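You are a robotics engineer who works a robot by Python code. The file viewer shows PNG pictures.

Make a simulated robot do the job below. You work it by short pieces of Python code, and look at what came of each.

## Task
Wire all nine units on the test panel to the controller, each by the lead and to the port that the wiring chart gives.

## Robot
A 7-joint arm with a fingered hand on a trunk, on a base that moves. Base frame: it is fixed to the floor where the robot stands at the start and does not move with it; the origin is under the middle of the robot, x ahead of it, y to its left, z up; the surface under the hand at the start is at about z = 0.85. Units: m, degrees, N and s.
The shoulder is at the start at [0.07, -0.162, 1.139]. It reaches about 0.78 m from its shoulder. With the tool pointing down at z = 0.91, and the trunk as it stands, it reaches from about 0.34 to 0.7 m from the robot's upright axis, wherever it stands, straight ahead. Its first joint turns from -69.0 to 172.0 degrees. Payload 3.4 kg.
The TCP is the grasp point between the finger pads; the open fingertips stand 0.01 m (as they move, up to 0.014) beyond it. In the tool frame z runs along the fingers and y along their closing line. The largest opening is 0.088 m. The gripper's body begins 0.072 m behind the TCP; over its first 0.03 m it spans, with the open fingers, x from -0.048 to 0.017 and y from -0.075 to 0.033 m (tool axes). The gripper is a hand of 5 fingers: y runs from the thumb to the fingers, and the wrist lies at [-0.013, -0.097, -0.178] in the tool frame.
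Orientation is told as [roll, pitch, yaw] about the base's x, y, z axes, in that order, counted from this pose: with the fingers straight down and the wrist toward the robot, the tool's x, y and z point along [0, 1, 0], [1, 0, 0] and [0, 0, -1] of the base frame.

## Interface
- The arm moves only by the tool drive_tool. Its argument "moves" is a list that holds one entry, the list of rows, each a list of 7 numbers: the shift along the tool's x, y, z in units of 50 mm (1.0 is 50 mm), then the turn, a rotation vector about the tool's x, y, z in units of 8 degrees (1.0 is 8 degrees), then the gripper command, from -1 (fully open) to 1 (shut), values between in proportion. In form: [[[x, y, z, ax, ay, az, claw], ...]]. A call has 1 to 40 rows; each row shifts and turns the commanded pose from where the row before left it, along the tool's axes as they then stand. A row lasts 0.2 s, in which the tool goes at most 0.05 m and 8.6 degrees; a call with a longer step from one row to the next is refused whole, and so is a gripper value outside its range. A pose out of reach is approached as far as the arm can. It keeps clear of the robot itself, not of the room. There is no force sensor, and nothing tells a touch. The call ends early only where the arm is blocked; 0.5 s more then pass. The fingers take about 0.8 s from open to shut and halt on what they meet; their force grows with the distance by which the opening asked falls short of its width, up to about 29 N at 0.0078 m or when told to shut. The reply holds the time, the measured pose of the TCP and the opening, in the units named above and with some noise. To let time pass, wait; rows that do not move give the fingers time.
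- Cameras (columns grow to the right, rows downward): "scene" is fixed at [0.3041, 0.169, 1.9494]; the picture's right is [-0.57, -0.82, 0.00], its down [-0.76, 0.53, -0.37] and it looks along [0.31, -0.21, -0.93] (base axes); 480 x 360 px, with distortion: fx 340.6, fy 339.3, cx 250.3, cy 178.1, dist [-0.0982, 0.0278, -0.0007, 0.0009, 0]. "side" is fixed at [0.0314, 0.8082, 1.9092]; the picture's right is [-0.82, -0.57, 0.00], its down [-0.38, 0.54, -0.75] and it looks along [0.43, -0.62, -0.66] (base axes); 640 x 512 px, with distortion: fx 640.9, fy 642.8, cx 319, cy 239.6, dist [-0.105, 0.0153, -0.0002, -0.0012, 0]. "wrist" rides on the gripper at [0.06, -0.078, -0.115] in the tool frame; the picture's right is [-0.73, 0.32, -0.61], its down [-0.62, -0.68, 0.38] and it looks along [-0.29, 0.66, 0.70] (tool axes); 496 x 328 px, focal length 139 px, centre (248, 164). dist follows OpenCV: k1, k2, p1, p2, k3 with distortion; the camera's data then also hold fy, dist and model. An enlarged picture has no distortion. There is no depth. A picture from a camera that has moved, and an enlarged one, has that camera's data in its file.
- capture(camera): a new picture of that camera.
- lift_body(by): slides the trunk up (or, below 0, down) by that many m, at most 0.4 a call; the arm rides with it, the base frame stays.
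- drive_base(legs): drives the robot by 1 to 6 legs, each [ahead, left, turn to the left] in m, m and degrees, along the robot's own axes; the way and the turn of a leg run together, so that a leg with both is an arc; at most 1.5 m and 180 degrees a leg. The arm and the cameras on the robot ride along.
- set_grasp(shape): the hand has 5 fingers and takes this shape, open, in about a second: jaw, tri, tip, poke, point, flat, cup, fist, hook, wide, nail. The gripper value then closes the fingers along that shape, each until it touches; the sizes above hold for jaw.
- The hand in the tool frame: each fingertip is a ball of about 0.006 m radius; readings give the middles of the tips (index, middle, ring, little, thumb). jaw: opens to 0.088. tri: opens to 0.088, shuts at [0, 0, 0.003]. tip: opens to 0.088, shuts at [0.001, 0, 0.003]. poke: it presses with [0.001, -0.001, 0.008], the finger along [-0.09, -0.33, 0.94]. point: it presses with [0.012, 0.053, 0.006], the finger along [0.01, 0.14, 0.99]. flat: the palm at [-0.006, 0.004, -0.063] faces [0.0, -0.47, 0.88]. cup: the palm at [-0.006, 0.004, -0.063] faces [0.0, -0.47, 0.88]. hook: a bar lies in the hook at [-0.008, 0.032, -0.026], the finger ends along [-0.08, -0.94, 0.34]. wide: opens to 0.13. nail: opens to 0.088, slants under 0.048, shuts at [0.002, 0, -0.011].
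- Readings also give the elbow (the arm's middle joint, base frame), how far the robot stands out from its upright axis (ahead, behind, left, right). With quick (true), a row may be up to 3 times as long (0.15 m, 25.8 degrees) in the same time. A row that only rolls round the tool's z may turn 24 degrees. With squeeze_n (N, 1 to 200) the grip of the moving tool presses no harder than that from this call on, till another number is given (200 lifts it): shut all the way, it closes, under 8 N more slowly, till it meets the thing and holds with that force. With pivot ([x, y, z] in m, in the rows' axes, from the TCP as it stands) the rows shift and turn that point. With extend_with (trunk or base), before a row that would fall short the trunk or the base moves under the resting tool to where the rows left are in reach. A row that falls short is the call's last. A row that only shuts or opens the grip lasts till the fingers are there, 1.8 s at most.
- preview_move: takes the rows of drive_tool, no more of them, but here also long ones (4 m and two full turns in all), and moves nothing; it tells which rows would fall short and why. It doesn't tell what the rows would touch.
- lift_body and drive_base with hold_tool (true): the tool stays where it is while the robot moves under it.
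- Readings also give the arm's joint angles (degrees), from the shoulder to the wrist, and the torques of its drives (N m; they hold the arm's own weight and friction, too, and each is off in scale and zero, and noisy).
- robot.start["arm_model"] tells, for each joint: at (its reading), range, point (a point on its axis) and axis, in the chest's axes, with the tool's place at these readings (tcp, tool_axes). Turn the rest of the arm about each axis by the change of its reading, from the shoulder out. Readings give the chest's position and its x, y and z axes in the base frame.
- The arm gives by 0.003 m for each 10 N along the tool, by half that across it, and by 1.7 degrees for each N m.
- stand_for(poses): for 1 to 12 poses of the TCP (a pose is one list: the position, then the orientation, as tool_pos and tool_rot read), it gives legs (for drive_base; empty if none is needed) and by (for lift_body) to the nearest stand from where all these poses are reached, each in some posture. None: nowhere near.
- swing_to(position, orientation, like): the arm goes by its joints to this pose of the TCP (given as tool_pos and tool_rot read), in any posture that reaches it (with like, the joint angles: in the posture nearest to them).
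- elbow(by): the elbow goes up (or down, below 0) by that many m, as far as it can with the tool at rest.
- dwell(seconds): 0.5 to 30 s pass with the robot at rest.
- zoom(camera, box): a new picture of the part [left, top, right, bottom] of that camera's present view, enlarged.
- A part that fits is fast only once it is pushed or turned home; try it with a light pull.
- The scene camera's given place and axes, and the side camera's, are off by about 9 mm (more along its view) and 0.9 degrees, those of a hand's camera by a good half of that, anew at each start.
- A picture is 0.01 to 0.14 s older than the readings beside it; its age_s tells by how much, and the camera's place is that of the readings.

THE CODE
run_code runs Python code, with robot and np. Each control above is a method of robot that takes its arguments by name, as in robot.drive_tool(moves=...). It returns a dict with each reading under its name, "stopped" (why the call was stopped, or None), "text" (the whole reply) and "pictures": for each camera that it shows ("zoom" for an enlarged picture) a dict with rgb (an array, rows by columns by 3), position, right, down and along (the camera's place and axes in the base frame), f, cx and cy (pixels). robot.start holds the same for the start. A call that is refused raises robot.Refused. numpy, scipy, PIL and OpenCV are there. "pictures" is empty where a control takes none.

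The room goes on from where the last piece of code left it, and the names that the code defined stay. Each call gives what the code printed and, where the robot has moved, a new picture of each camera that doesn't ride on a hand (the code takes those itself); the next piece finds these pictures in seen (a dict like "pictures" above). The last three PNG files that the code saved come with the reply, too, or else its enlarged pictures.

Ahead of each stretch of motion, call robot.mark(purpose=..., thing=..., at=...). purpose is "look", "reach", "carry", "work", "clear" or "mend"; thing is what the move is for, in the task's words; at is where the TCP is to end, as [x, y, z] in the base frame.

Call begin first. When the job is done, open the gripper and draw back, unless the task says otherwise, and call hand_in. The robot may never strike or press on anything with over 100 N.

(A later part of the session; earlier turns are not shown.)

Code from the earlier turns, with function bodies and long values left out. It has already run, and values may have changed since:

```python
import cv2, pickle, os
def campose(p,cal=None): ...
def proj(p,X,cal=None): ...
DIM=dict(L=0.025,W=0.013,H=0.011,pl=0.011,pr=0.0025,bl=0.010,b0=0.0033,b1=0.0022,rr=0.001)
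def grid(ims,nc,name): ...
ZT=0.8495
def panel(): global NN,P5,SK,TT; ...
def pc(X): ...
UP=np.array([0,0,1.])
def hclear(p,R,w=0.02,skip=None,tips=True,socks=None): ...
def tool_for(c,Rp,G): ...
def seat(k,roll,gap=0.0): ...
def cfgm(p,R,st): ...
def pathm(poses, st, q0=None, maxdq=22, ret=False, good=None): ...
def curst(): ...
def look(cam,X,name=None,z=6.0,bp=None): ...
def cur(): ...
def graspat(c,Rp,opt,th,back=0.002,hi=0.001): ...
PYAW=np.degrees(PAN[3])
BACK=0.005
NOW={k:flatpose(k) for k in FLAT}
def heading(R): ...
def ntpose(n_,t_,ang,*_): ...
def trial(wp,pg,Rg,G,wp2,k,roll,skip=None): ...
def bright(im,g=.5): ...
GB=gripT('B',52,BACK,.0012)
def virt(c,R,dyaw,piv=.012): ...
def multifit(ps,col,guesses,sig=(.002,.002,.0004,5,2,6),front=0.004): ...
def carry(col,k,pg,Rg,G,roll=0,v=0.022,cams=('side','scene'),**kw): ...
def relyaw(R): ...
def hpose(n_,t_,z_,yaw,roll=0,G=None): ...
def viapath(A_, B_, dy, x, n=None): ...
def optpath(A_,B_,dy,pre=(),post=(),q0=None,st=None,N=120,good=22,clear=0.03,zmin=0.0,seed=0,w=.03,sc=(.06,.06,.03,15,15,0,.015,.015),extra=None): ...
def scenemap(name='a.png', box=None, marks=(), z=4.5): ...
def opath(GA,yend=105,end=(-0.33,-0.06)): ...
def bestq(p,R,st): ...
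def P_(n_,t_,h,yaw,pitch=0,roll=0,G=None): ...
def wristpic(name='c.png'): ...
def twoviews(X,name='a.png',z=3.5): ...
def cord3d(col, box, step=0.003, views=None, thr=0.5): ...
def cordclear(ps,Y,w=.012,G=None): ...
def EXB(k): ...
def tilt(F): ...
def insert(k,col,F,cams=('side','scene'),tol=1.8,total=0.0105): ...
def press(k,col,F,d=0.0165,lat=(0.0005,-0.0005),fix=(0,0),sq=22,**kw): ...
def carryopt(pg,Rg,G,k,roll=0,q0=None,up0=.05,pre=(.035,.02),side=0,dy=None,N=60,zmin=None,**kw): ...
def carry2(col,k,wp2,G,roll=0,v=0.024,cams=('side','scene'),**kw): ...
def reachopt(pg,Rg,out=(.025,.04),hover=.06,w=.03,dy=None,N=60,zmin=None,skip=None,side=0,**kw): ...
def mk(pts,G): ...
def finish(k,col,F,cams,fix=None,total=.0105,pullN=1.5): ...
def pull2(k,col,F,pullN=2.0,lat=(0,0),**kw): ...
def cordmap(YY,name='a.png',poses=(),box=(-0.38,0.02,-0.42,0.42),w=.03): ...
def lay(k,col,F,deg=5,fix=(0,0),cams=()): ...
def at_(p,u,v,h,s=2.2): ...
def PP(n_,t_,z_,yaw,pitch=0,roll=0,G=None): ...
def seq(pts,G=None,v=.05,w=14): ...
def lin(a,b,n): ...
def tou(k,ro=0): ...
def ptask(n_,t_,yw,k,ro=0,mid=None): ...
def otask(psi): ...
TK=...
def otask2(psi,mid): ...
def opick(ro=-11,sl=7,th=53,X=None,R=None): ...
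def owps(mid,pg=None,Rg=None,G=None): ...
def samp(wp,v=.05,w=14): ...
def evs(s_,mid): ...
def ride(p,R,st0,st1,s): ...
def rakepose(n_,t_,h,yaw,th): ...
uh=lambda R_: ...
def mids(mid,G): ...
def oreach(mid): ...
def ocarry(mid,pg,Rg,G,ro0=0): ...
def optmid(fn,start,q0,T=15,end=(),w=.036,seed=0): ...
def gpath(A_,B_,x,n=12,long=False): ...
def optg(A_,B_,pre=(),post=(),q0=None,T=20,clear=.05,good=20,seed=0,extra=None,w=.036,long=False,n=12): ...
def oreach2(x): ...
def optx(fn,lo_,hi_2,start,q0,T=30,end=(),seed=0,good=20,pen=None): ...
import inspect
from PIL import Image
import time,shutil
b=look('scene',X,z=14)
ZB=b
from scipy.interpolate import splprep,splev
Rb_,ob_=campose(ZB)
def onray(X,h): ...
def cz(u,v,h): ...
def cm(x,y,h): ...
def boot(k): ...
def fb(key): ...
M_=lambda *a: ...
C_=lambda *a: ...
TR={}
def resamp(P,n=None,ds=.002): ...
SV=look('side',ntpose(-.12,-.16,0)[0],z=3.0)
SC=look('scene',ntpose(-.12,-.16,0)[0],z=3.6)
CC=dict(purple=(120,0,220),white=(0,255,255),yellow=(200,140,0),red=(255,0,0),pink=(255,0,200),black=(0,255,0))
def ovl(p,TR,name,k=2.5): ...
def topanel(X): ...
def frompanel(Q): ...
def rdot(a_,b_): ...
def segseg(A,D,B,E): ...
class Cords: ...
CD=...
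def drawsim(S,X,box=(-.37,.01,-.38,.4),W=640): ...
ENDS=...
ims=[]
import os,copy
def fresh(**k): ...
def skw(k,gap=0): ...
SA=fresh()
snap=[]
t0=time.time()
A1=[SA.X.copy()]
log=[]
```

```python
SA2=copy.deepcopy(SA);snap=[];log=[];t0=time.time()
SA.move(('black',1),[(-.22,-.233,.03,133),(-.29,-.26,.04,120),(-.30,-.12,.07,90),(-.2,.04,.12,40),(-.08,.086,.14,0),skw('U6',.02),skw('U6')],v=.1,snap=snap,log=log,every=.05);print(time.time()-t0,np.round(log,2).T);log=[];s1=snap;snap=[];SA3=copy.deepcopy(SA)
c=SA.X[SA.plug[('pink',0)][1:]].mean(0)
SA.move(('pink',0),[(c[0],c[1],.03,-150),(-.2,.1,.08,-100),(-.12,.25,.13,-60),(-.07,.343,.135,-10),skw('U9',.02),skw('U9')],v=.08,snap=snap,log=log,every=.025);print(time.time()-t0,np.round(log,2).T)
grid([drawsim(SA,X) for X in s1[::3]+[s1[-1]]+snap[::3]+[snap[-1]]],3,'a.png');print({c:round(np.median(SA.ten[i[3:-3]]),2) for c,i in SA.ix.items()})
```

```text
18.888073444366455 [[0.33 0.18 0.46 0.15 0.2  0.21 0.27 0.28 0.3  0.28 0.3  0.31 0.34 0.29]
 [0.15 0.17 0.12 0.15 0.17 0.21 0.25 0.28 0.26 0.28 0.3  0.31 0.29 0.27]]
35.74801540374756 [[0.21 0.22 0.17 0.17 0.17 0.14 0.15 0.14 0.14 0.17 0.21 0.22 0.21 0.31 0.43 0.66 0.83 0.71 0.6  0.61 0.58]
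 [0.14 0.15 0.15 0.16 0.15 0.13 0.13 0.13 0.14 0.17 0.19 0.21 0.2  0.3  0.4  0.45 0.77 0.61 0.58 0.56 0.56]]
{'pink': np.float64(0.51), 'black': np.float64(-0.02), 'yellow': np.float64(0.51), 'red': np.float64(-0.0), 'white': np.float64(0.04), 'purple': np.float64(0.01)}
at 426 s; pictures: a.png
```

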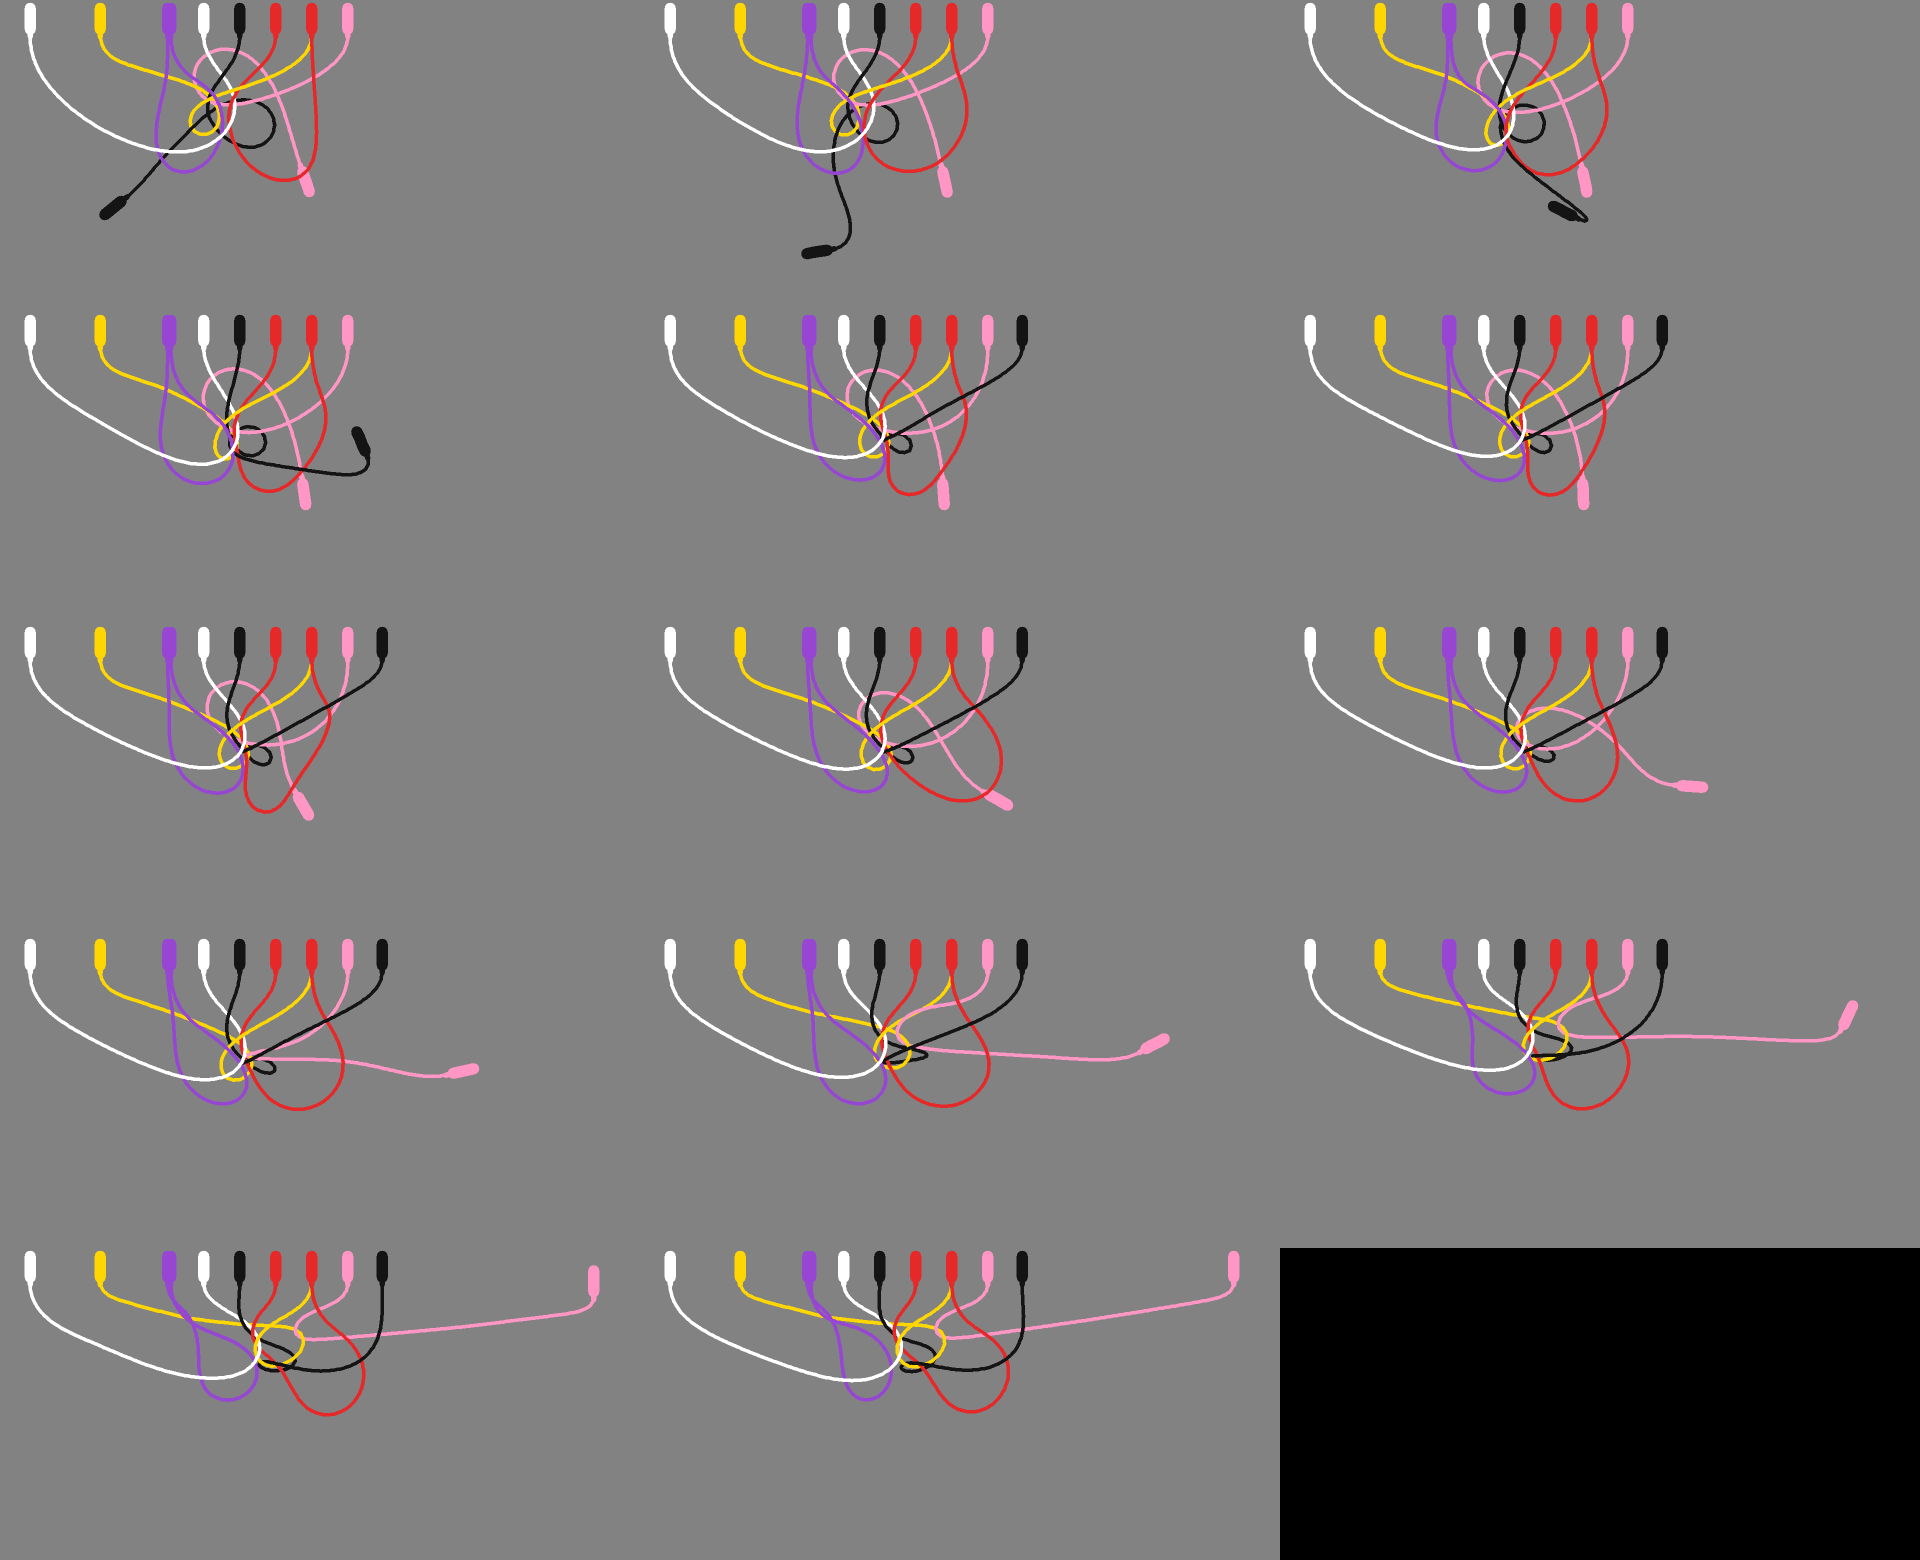

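```python
SH_=fresh();snap=[];log=[];t0=time.time()
SH_.move(('pink',1),[(-.21,-.04,.05,-120),(-.15,.0,.08,-60),(-.07,.044,.07,0),skw('P6',.02),skw('P6')],v=.1);SH1=copy.deepcopy(SH_)
def ppose(S,key):i=S.plug[key];c=S.X[i[1:]].mean(0);u=S.X[i[2]]-S.X[i[1]];return c[0],c[1],c[2],np.degrees(np.arctan2(-u[1],u[0]))
c=ppose(SH_,('pink',0));print(np.round(c,3))
SH_.move(('pink',0),[(c[0],c[1],.03,c[3]),(-.2,.1,.08,-100),(-.12,.25,.13,-60),(-.07,.343,.135,-10),skw('U9',.02),skw('U9')],v=.08,snap=snap,log=log,every=.025);print(time.time()-t0,np.round(log,2).T);s1=snap;snap=[];log=[];SH2=copy.deepcopy(SH_)
c=ppose(SH_,('red',1));print(np.round(c,3),np.round(ppose(SH_,('black',1)),3))
SH_.move(('red',1),[(c[0],c[1],.04,c[3]),(-.27,-.12,.07,100),(-.19,-.02,.12,45),(-.08,0,.14,0),skw('U5',.02),skw('U5')],v=.1,snap=snap,log=log,every=.05);print(time.time()-t0,np.round(log,2).T);log=[];s2=snap;snap=[]
c=ppose(SH_,('black',1));print(np.round(c,3))
SH_.move(('black',1),[(c[0],c[1],.03,c[3]),(-.27,-.18,.04,120),(-.28,-.08,.07,90),(-.2,.05,.12,40),(-.08,.086,.14,0),skw('U6',.02),skw('U6')],v=.1,snap=snap,log=log,every=.05);print(time.time()-t0,np.round(log,2).T)
grid([drawsim(SH_,X) for X in s1[::4]+[s1[-1]]+s2[::4]+[s2[-1]]+snap[::4]+[snap[-1]]],3,'a.png');print({c:round(np.median(SH_.ten[i[3:-3]]),2) for c,i in SH_.ix.items()})
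```

```text
[  -0.211   -0.005    0.006 -149.912]
27.524013996124268 [[0.13 0.12 0.12 0.13 0.14 0.16 0.18 0.22 0.24 0.43 0.42 0.51 0.57 0.64 0.77 0.92 0.84 1.   0.75 0.7  0.66]
 [0.12 0.12 0.12 0.13 0.14 0.15 0.17 0.22 0.24 0.38 0.33 0.48 0.5  0.52 0.72 0.66 0.77 0.66 0.64 0.62 0.63]]
[ -0.267  -0.275   0.006 131.063] [ -0.172  -0.162   0.006 116.628]
41.803162574768066 [[0.22 0.11 0.11 0.11 0.13 0.14 0.15 0.14 0.14 0.16 0.29]
 [0.1  0.1  0.11 0.11 0.13 0.14 0.13 0.13 0.13 0.15 0.14]]
[ -0.171  -0.16    0.006 115.007]
59.60454535484314 [[0.31 0.24 0.25 0.13 0.19 0.17 0.21 0.24 0.2  0.17 0.21 0.22 0.21]
 [0.19 0.21 0.11 0.13 0.15 0.17 0.21 0.2  0.16 0.17 0.2  0.19 0.2 ]]
{'pink': np.float64(0.24), 'black': np.float64(0.02), 'yellow': np.float64(0.28), 'red': np.float64(-0.04), 'white': np.float64(0.06), 'purple': np.float64(-0.0)}
at 426 s; pictures: a.png
```

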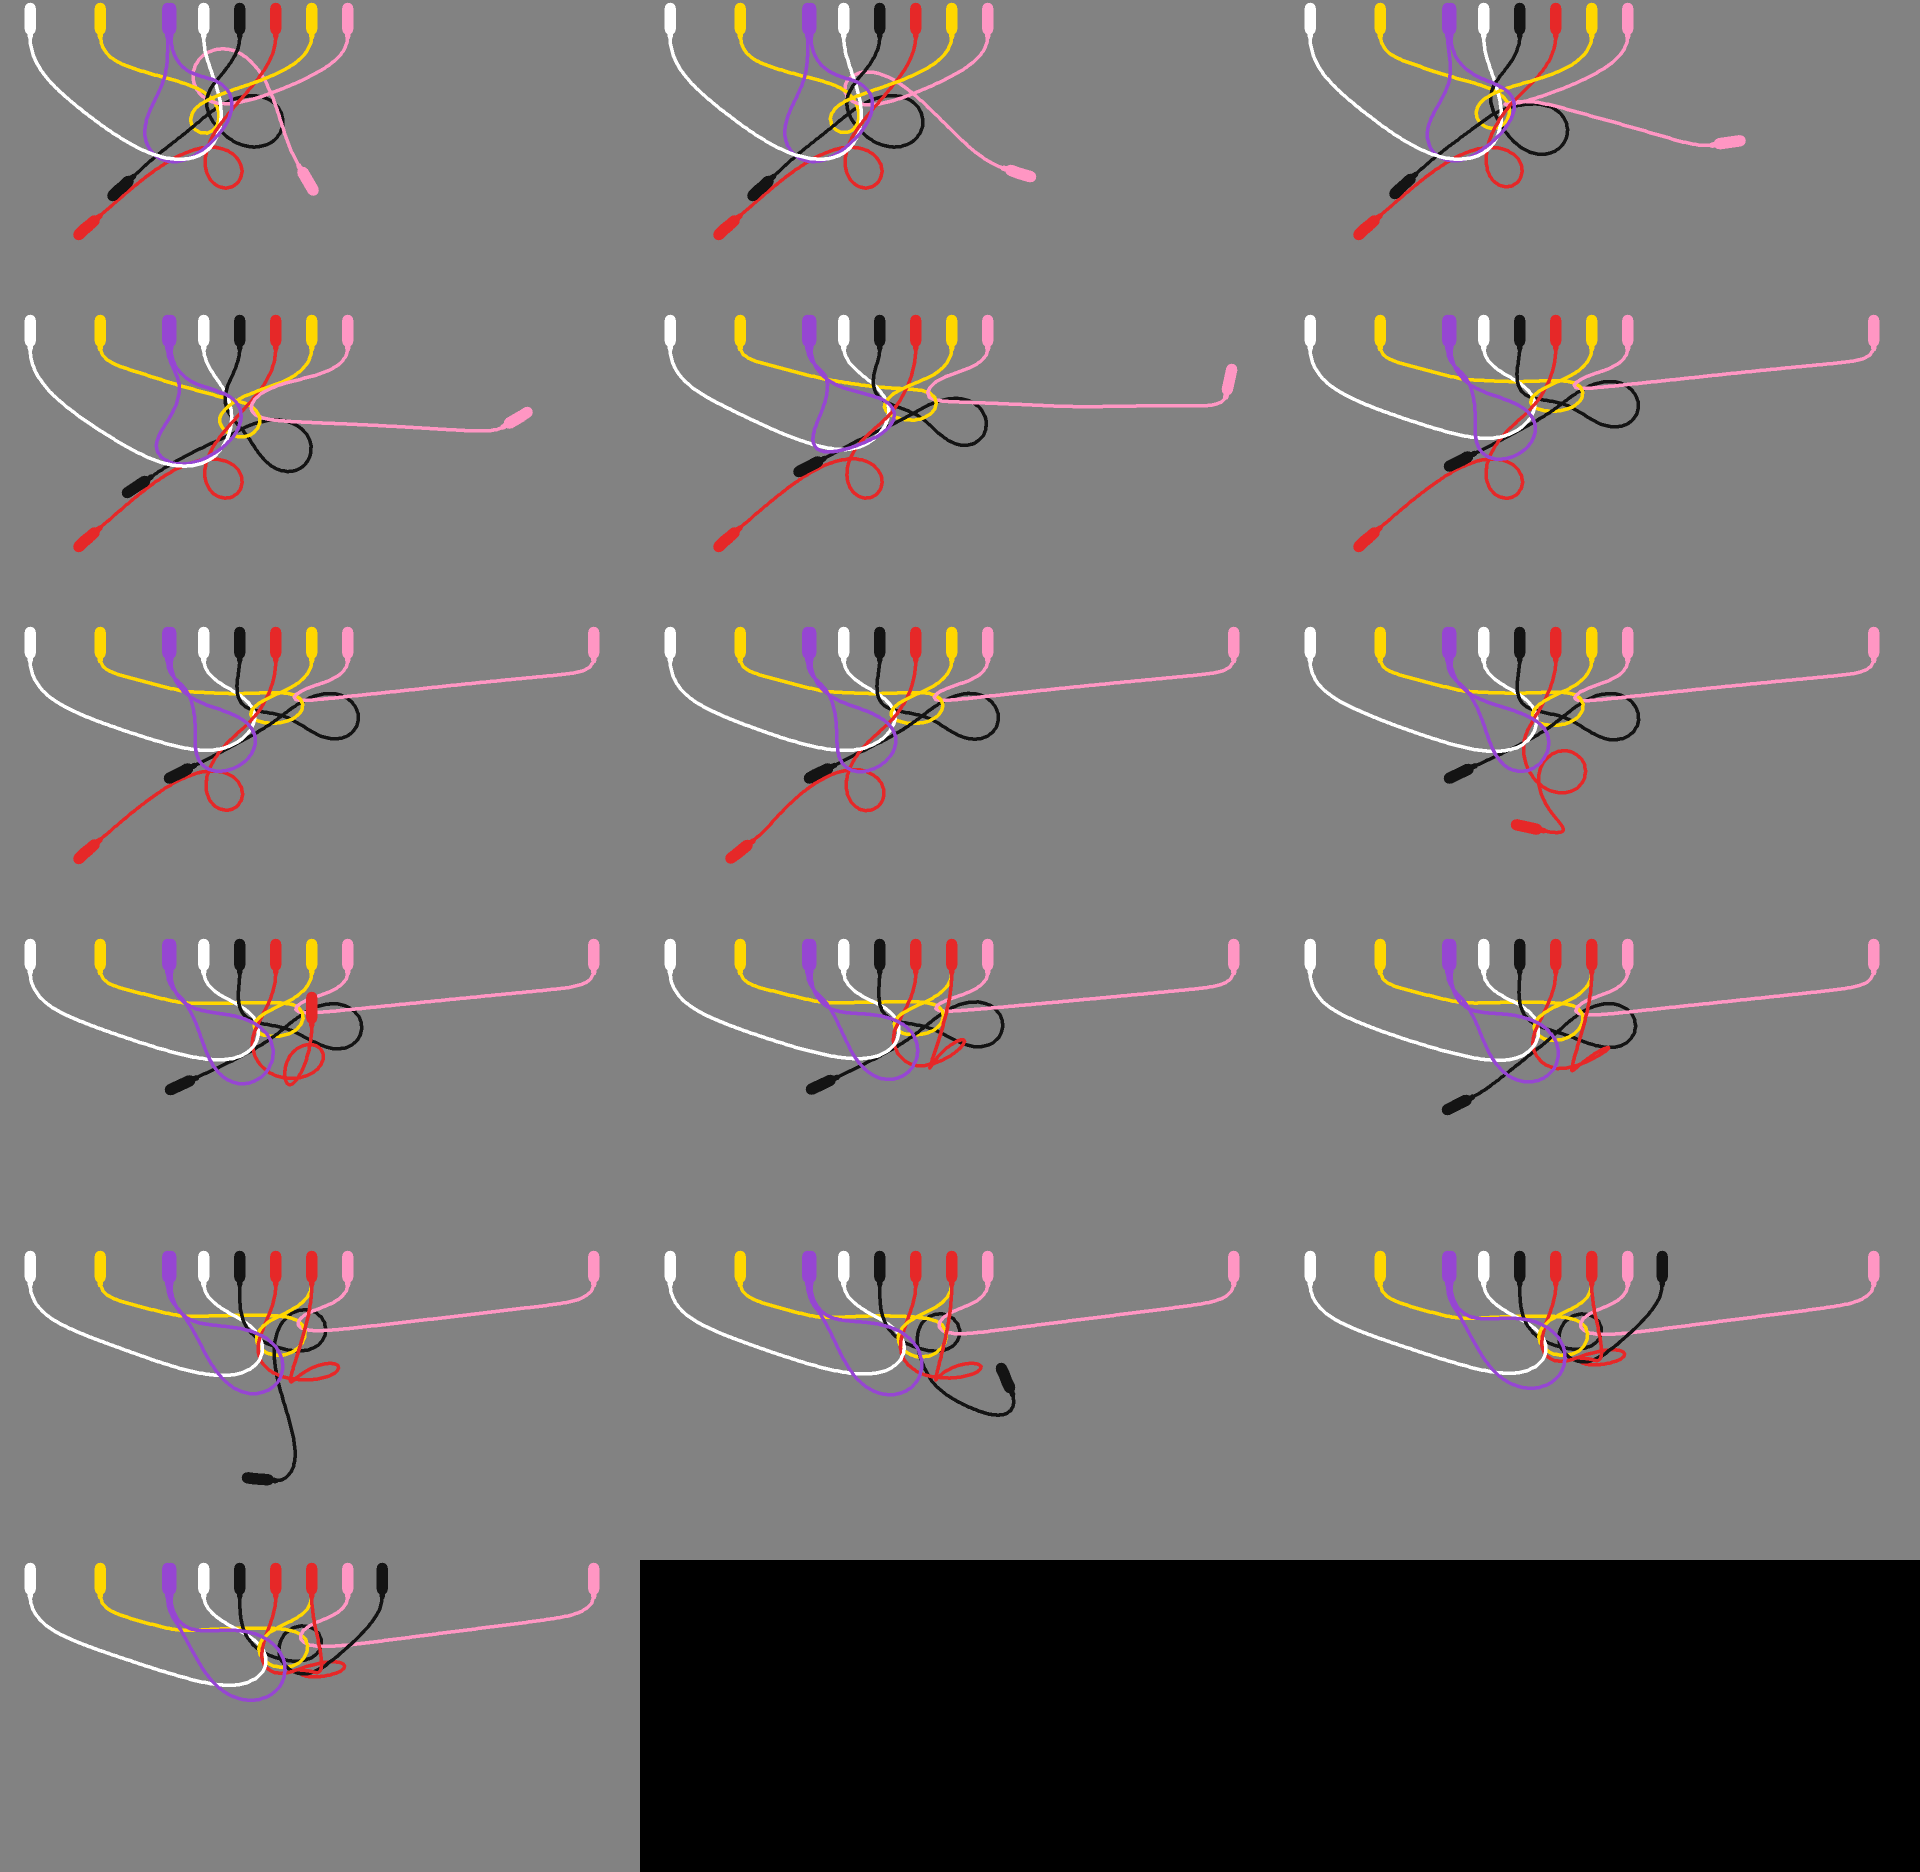

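```python
t0=time.time();ims=[]
for key,wps in [(('pink',1),[(-.21,-.04,.04,-125),(-.24,.2,.16,-100),(-.3,.5,.3,-90)]),(('pink',0),[(-.207,0,.04,-125),(-.22,.2,.16,-100),(-.3,.5,.3,-90)])]:
    S=fresh();snap=[];log=[];S.move(key,wps,v=.09,snap=snap,log=log,every=.025);print(time.time()-t0,np.round(log,2).T);ims+=[drawsim(S,X,(-.37,.01,-.38,.52)) for X in snap[6::3]+[snap[-1]]]
grid(ims,3,'a.png')
```

```text
25.62410807609558 [[0.14 0.35 0.23 0.22 0.22 0.2  0.21 0.23 0.25 0.26 0.28 0.33 0.45 0.43 0.35 0.48 0.48 0.58 0.49 0.74 0.74 0.94 0.97 0.36 0.36 0.25 0.18]
 [0.11 0.2  0.22 0.2  0.19 0.19 0.19 0.21 0.22 0.24 0.26 0.31 0.41 0.37 0.26 0.32 0.46 0.52 0.41 0.68 0.69 0.84 0.11 0.16 0.13 0.16 0.17]]
53.23447370529175 [[0.12 0.19 0.12 0.12 0.12 0.12 0.13 0.13 0.14 0.15 0.19 0.22 0.28 0.29 0.31 0.37 0.43 0.53 0.69 0.78 0.94 0.36 0.32 0.24 0.21 0.2 ]
 [0.11 0.11 0.12 0.12 0.12 0.12 0.13 0.13 0.14 0.15 0.18 0.21 0.25 0.28 0.29 0.34 0.41 0.4  0.63 0.7  0.08 0.2  0.18 0.19 0.14 0.17]]
at 426 s; pictures: a.png
```

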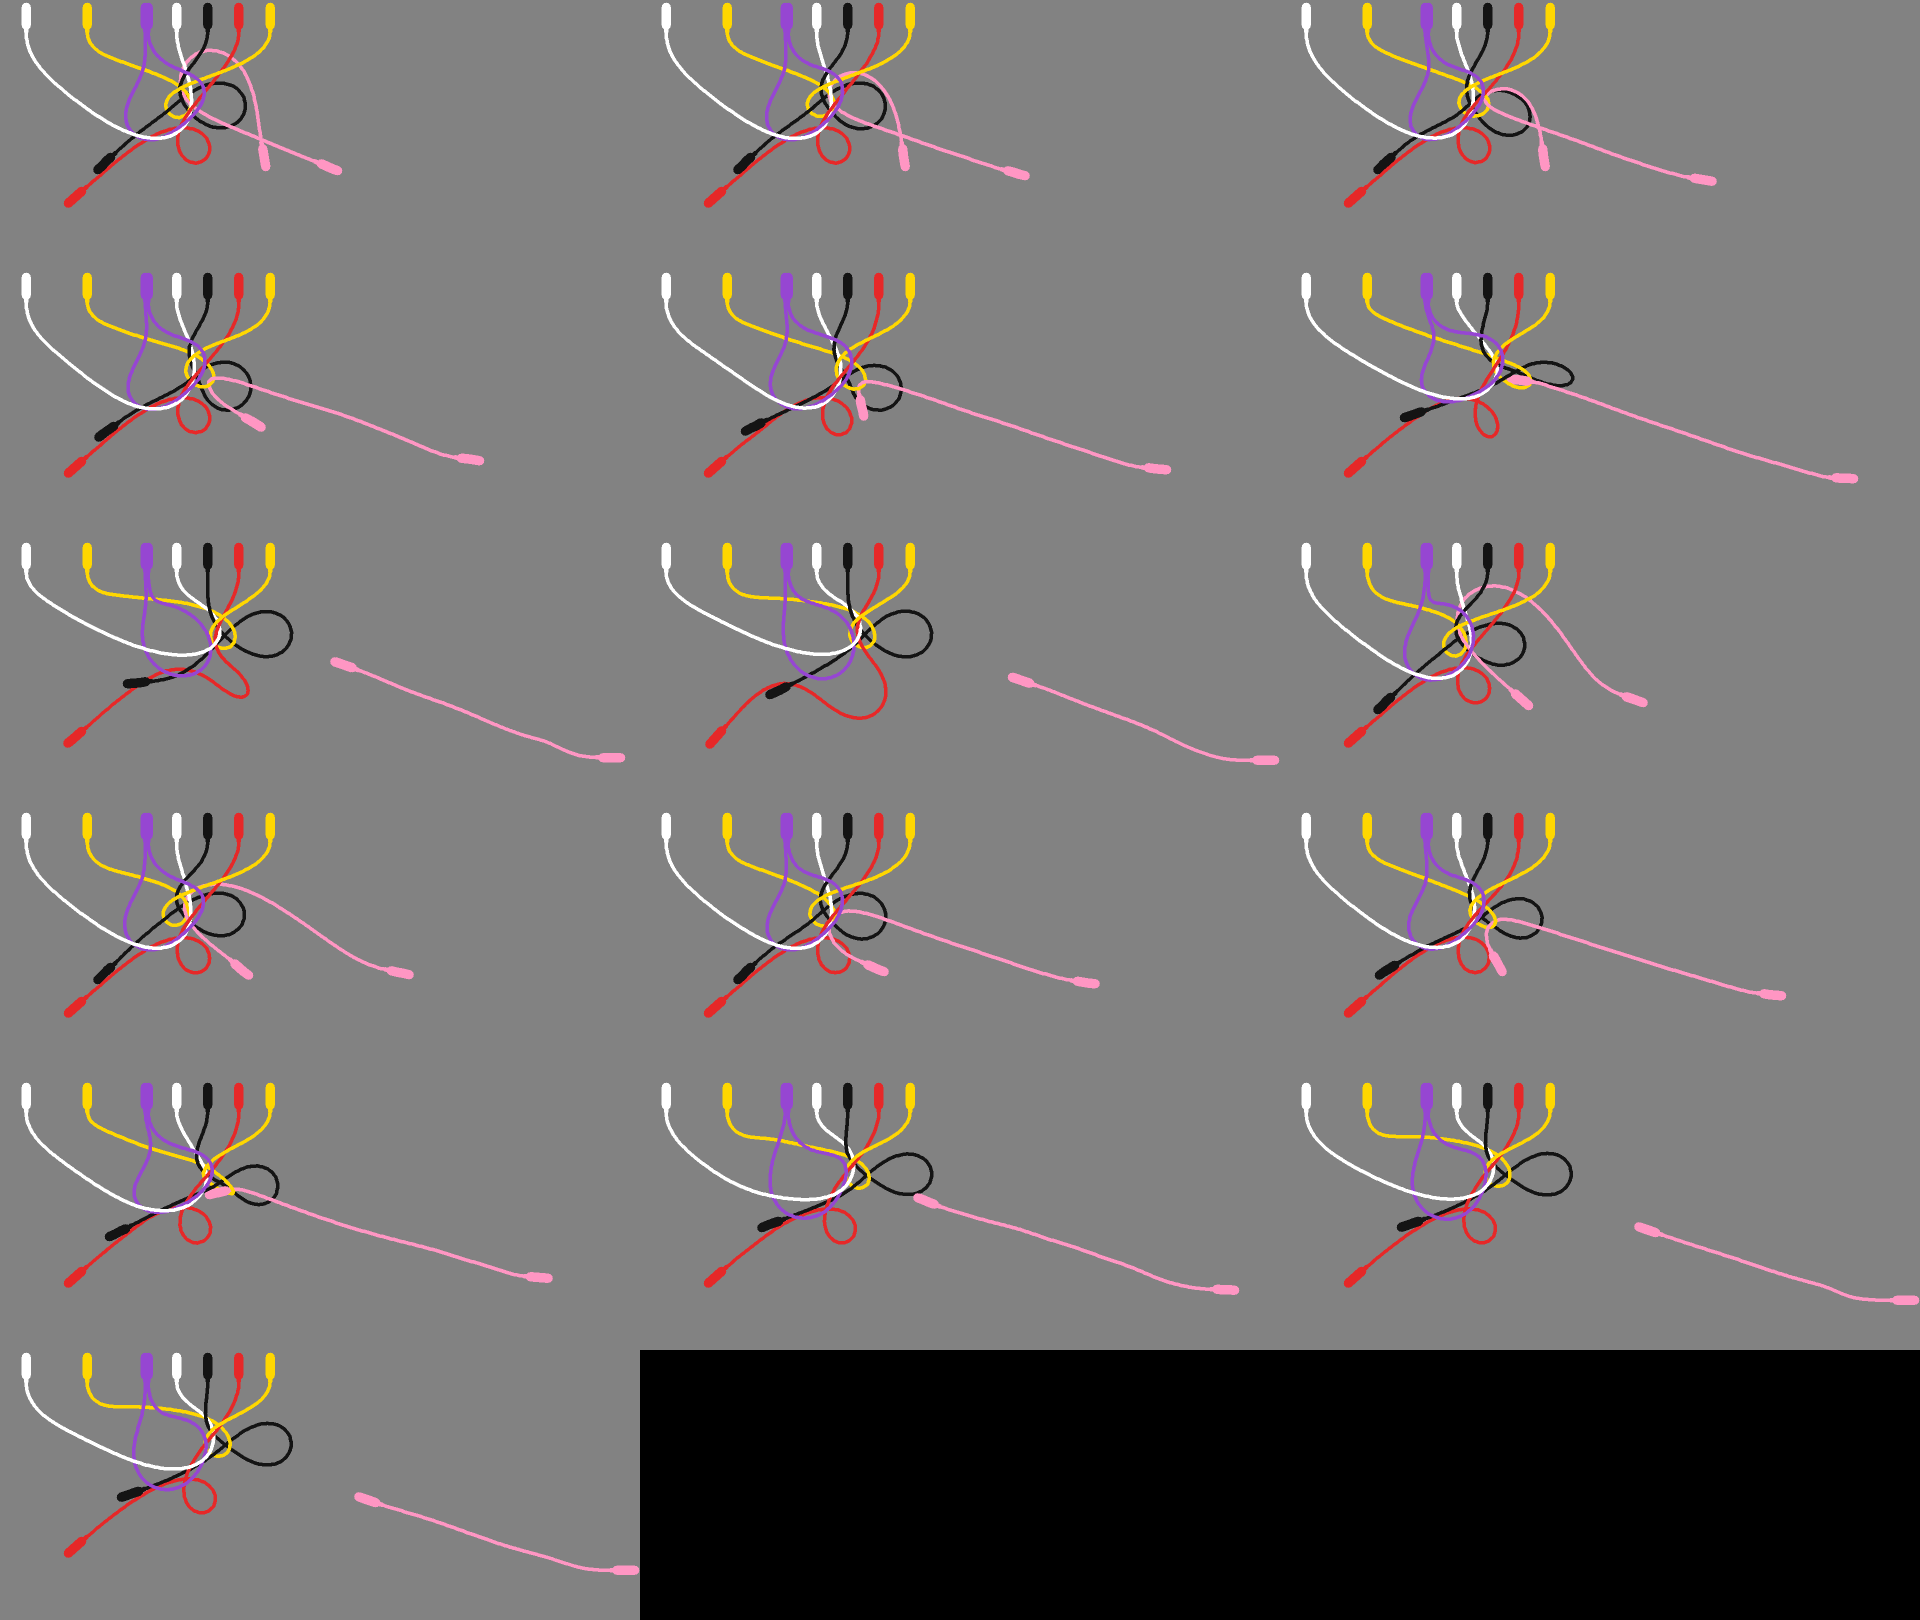

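```python
def stepT(S,n,dt=2.2e-4,drag=2.,fn=None):
    if not hasattr(S,'Th'):
        S.cid=np.zeros(S.N,int)
        for k,i in enumerate(S.ix.values()):S.cid[i]=k
        S.Th=np.zeros(len(S.ix));S.cid=S.cid[:-1];S.w0=S.wt.copy();S.ext=np.zeros_like(S.X)
    for _ in range(max(1,n//10)):
        def gr():
            D=np.diff(S.X,axis=0);l=np.sqrt(rdot(D,D));T=D/l[:,None];kb=2*np.cross(T[:-1],T[1:])/(1+np.maximum(rdot(T[:-1],T[1:]),-.5))[:,None]*(S.kb>0);g=np.zeros_like(D);g[1:]+=kb;g[:-1]+=kb;return D,g/(2*l[:,None])
        D0,g=gr();S.ft=g*(S.GJ/.48*S.Th[S.cid])[:,None];S.step0(10,dt,drag,fn);D1,g1=gr();S.Th+=np.bincount(S.cid,rdot((g+g1)/2,D1-D0),len(S.Th))
class CordsT(Cords):
    step=stepT
    def step0(S,n,dt,drag,fn):
        X,V=S.X,S.V;S.cnt=getattr(S,'cnt',0)
        if S.cnt%3==0:S.pairs()
        S.cnt+=1
        for it in range(n):
            if fn is not None and it%5==0:
                P_=fn(S.t+dt*5);V[S.held]=(P_-X[S.held])/(dt*5)
            D=X[1:]-X[:-1];l=np.sqrt(rdot(D,D));T=D/l[:,None];dV=V[1:]-V[:-1];vl=rdot(dV,T);S.ten=(9000*(l-S.L))*S.on;f=((S.ten+.6*vl*S.on))[:,None]*T+S.ft
            Td=(dV-vl[:,None]*T)/l[:,None];Mq=S.kb*((T[1:]-T[:-1])+np.minimum(.002,2e-5/np.maximum(S.kb,1e-9))*(Td[1:]-Td[:-1]));g=np.zeros_like(T);g[1:]+=Mq;g[:-1]-=Mq;f+=(g-rdot(g,T)[:,None]*T)/l[:,None]
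            F=np.zeros_like(X);F[:-1]+=f;F[1:]-=f;F[:,2]-=S.wt
            pen=S.rn-X[:,2];fn_=np.maximum(0,2000*pen-1.5*V[:,2])*(pen>0);F[:,2]+=fn_;Ht=S.Ht;Ht[:,:2]+=V[:,:2]*dt*300;a_=np.sqrt(rdot(Ht,Ht))+1e-12;Ht*=np.minimum(1,S.mut*fn_/a_)[:,None];F-=Ht
            F[:,0]-=2000*np.maximum(0,X[:,0]+.002)*(S.im>0)
            i,j=S.i,S.j
            if len(i):
                s,t,d=segseg(X[i],D[i],X[j],D[j]);r=np.sqrt(rdot(d,d));pen=S.rad[i]+S.rad[j]-r;k=pen>0;S.H[i[~k],j[~k]]=0
                if k.any():
                    i,j,s,t=i[k],j[k],s[k,None],t[k,None];nn_=d[k]/r[k,None];v=V[i]+s*dV[i]-V[j]-t*dV[j];vn=rdot(v,nn_);fc=np.maximum(0,2000*pen[k]-.5*vn)
                    H=S.H[i,j]+v*dt*1000;H-=rdot(H,nn_)[:,None]*nn_;H*=np.minimum(1,S.mu*fc/(np.sqrt(rdot(H,H))+1e-12))[:,None];S.H[i,j]=H;f=fc[:,None]*nn_-H
                    np.add.at(F,np.concatenate([i,i+1,j,j+1]),np.concatenate([f*(1-s),f*s,-f*(1-t),-f*t]))
            if len(S.pi):
                i,j,s=S.pi,S.pj,S.ps;P=X[i]+s*D[i]-X[j];u=T[j];a_=rdot(P,u);rp=P-a_[:,None]*u;rho=np.sqrt(rdot(rp,rp))+1e-9;da=np.abs(a_-l[j]/2)-l[j]/2+.0012;dr=rho-.0064+.0012;da_,dr_=np.maximum(da,1e-9),np.maximum(dr,1e-9);r=np.hypot(da_,dr_);pen=S.rad[i]+.0012-r;k=pen>0
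                if k.any():
                    i,j,s,u,rp=i[k],j[k],s[k],u[k],rp[k];t=(a_[k]/l[j])[:,None];nn_=(da_/r*np.sign(a_-l[S.pj]/2))[k,None]*u+(dr_/r/rho)[k,None]*rp;v=V[i]+s*dV[i]-V[j]-t*dV[j];vn=rdot(v,nn_);fc=np.maximum(0,1200*pen[k]-.3*vn);vt=v-vn[:,None]*nn_
                    f=fc[:,None]*nn_-vt*np.minimum(2.5,S.mu*fc/(np.sqrt(rdot(vt,vt))+1e-9))[:,None];tq=rp*(rdot(f,u)/l[j]*.75)[:,None]
                    np.add.at(F,np.concatenate([i,i+1,j,j+1]),np.concatenate([f*(1-s),f*s,-f*(1-t)-tq,-f*t+tq]))
            V+=F*(S.im*dt)[:,None];V*=1-drag*dt*(S.im>0)[:,None];X+=V*dt;S.t+=dt
        S.F=F
def freshT(gj=.75,**k):
    S=CordsT(TR,ENDS,**k);S.GJ=gj*k.get('EI',6e-5);S.step(1500,drag=100);S.Th[:]=0;S.step(1500,drag=10);return S
t0=time.time();ST1=freshT(EI=5e-5,mu=.6,mut=.8);ST1.move(('pink',1),[(-.21,-.04,.05,-120),(-.15,.0,.08,-60),(-.07,.044,.07,0),skw('P6',.02),skw('P6')],v=.1);print(np.round(ppose(ST1,('pink',0)),3),ST1.Th.round(1));ims=[]
for nm,wr in dict(front=[(-.27,-.27,.04,131),(-.27,-.14,.07,100),(-.19,-.03,.12,45)],over=[(-.26,-.27,.05,131),(-.2,-.19,.11,90),(-.14,-.08,.15,40)]).items():
    S=copy.deepcopy(ST1);log=[];snap=[];S.move(('red',1),wr+[(-.08,0,.14,0),skw('U5',.02),skw('U5')],v=.1,log=log,snap=snap,every=.05);S.step(4000);print(nm,time.time()-t0,np.round(log,2).T[1],S.Th.round(1));ims+=[drawsim(S,X,(-.33,.01,-.38,.15)) for X in (snap[3],snap[6],S.X)];globals()['ST_'+nm]=S
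grid(ims,3,'a.png')
```

```text
[  -0.207   -0.001    0.006 -126.313] [-0.6  0.  -0.1 -0.3 -0.8  0.2]
front 30.604618072509766 [0.1  0.1  0.13 0.14 0.16 0.15 0.13 0.14 0.15 0.17 0.14] [-0.7 -0.  -0.1  5.7 -0.8 -0.5]
over 46.724879026412964 [0.1  0.09 0.12 0.12 0.15 0.16 0.18 0.16 0.16 0.15] [-0.7 -0.  -0.1  5.6 -0.8 -0.4]
at 426 s; pictures: a.png
```

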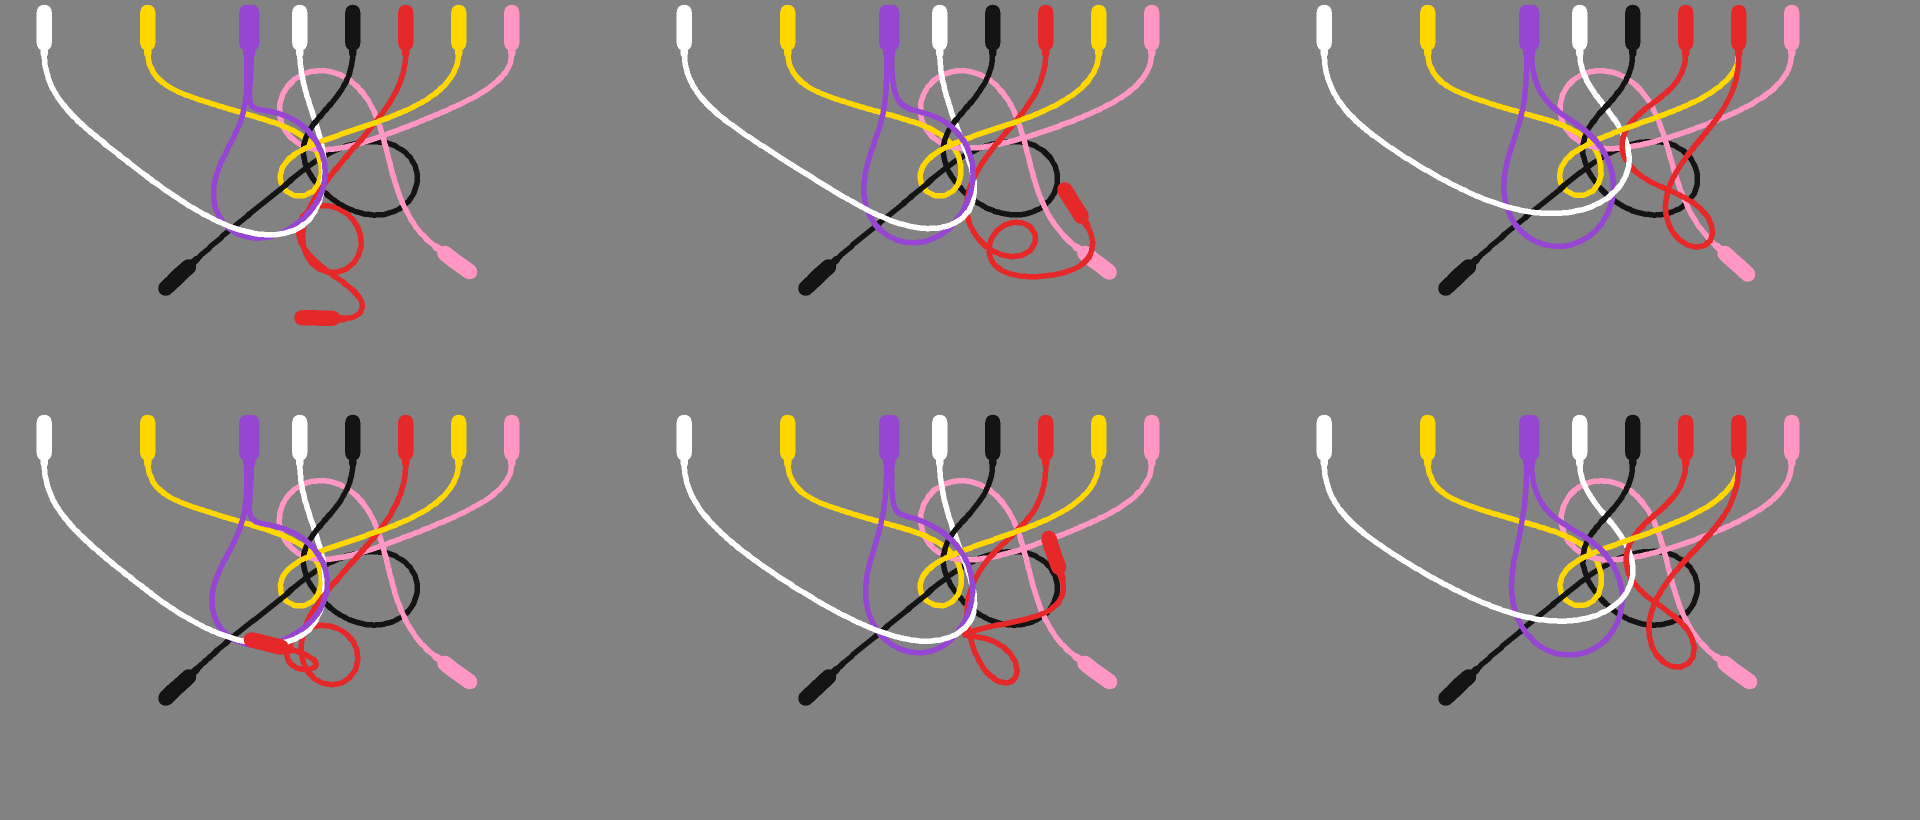

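```python
c,R=NOW[('pink',1)];st=curst();print(st,cur()[0])
YC=np.vstack([resamp(TR[k],ds=.004)[0] for k in ('white','purple','yellow','red')])
for dy_ in (0,8,15,22):
    cv,Rv=virt(c,R,dy_,.005);pg,Rg,G=graspat(cv,Rv,'B',53,BACK,.0012);print(dy_,bestq(pg,Rg,st),cordclear([(pg,Rg,0)],YC,.022),np.round(hclear(pg,Rg,.022,tips=False),4))
    for ro in (-10,):
        P=[(pg,Rg)]+samp([(pg+UP*.04,Rg),PP(-.17,.0,ZT+.1,-60,0,0),PP(-.09,.044,ZT+.09,0,0,ro),tool_for(*seat('P6',ro,.02),GB),tool_for(*seat('P6',ro,0),GB)]);m,qs=pathm(P,st,ret=True,good=25);print('   carry',round(m),qs[0].round(),qs[-1].round())
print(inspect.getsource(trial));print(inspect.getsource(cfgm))
```

```text
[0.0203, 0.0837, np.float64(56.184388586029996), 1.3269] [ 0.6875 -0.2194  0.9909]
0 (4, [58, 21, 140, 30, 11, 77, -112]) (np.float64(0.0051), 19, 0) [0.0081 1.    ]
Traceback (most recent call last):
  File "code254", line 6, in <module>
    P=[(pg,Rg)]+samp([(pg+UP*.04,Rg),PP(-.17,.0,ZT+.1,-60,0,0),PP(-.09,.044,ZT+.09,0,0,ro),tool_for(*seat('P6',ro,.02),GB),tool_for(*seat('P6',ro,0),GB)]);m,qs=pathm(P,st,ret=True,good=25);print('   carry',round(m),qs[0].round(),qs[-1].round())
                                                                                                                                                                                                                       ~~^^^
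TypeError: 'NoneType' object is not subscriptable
at 426 s; pictures: none, as the robot has not moved
```

```python
for dy_ in (0,8,15,22,28):
    for th in (48,53,58):
        cv,Rv=virt(c,R,dy_,.005);pg,Rg,G=graspat(cv,Rv,'B',th,BACK,.0012);print(dy_,th,bestq(pg,Rg,st),cordclear([(pg,Rg,0)],YC,.022),np.round(hclear(pg,Rg,.022,tips=False),4))
for a_ in TK['pinkP6']:print(pc(a_[0]).round(3),round(heading(a_[1])-PYAW),bestq(*a_[:2],st))
```

```text
0 48 (14, [61, 15, 132, 44, 22, 67, -114]) (np.float64(0.0109), 23, 0) [0.0091 1.    ]
0 53 (4, [58, 21, 140, 30, 11, 77, -112]) (np.float64(0.0051), 19, 0) [0.0081 1.    ]
0 58 (-99, None) (np.float64(-0.0052), 19, 0) [ 0.0059 22.    ]
8 48 (22, [60, 8, 124, 53, 28, 59, -122]) (np.float64(0.0137), 17, 0) [0.0091 1.    ]
8 53 (15, [60, 13, 131, 43, 16, 66, -117]) (np.float64(0.0064), 17, 0) [0.0081 1.    ]
8 58 (4, [56, 18, 140, 30, 6, 77, -115]) (np.float64(-0.0009), 17, 0) [ 0.0059 22.    ]
15 48 (26, [59, 3, 120, 60, 32, 51, -127]) (np.float64(0.0141), 17, 0) [0.0091 1.    ]
15 53 (23, [59, 6, 124, 52, 23, 58, -123]) (np.float64(0.0069), 17, 0) [0.0081 1.    ]
15 58 (15, [58, 11, 131, 43, 11, 66, -119]) (np.float64(-0.0002), 17, 0) [ 0.0059 22.    ]
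22 48 (23, [61, 0, 124, 66, 25, 42, -126]) (np.float64(0.0153), 17, 0) [0.0091 1.    ]
22 53 (24, [58, 1, 120, 60, 26, 50, -127]) (np.float64(0.0084), 17, 0) [0.0081 1.    ]
22 58 (24, [56, 3, 120, 52, 22, 57, -126]) (np.float64(0.0015), 17, 0) [ 0.0059 22.    ]
28 48 (21, [62, -2, 124, 71, 23, 35, -127]) (np.float64(0.0137), 4, 0) [0.0091 1.    ]
28 53 (22, [60, -1, 124, 65, 18, 42, -125]) (np.float64(0.0095), 4, 0) [0.0081 1.    ]
28 58 (23, [58, 0, 124, 59, 15, 49, -124]) (np.float64(0.004), 17, 0) [ 0.0059 22.    ]
[-0.209 -0.045  0.862] -75 (20, [59, 8, 124, 50, 25, 61, -122])
[-0.208 -0.045  0.91 ] -75 (25, [66, 3, 122, 65, 26, 55, -130])
[-0.193 -0.036  0.914] -62 (23, [67, 0, 123, 75, 23, 38, -136])
[-0.179 -0.027  0.915] -49 (21, [68, -2, 124, 84, 19, 21, -140])
[-0.164 -0.018  0.916] -36 (20, [68, -2, 127, 92, -27, 3, -102])
[-0.149 -0.008  0.917] -23 (20, [64, -3, 124, 97, 12, -15, -145])
[-0.135  0.002  0.918] -11 (22, [60, -1, 123, 101, 11, -33, -148])
[-0.12   0.012  0.92 ] 2 (31, [-11, 9, 50, 102, -10, -50, -41])
[-0.105  0.022  0.921] 15 (39, [-25, 20, 45, 99, 7, -42, -42])
[-0.09   0.033  0.922] 28 (41, [-24, 19, 55, 94, 37, -40, -81])
[-0.066  0.042  0.92 ] 39 (40, [-25, 26, 57, 83, 61, -41, -107])
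[-0.02   0.042  0.908] 39 (47, [-1, 85, -76, 66, -74, -34, 124])
at 426 s; pictures: none, as the robot has not moved
```

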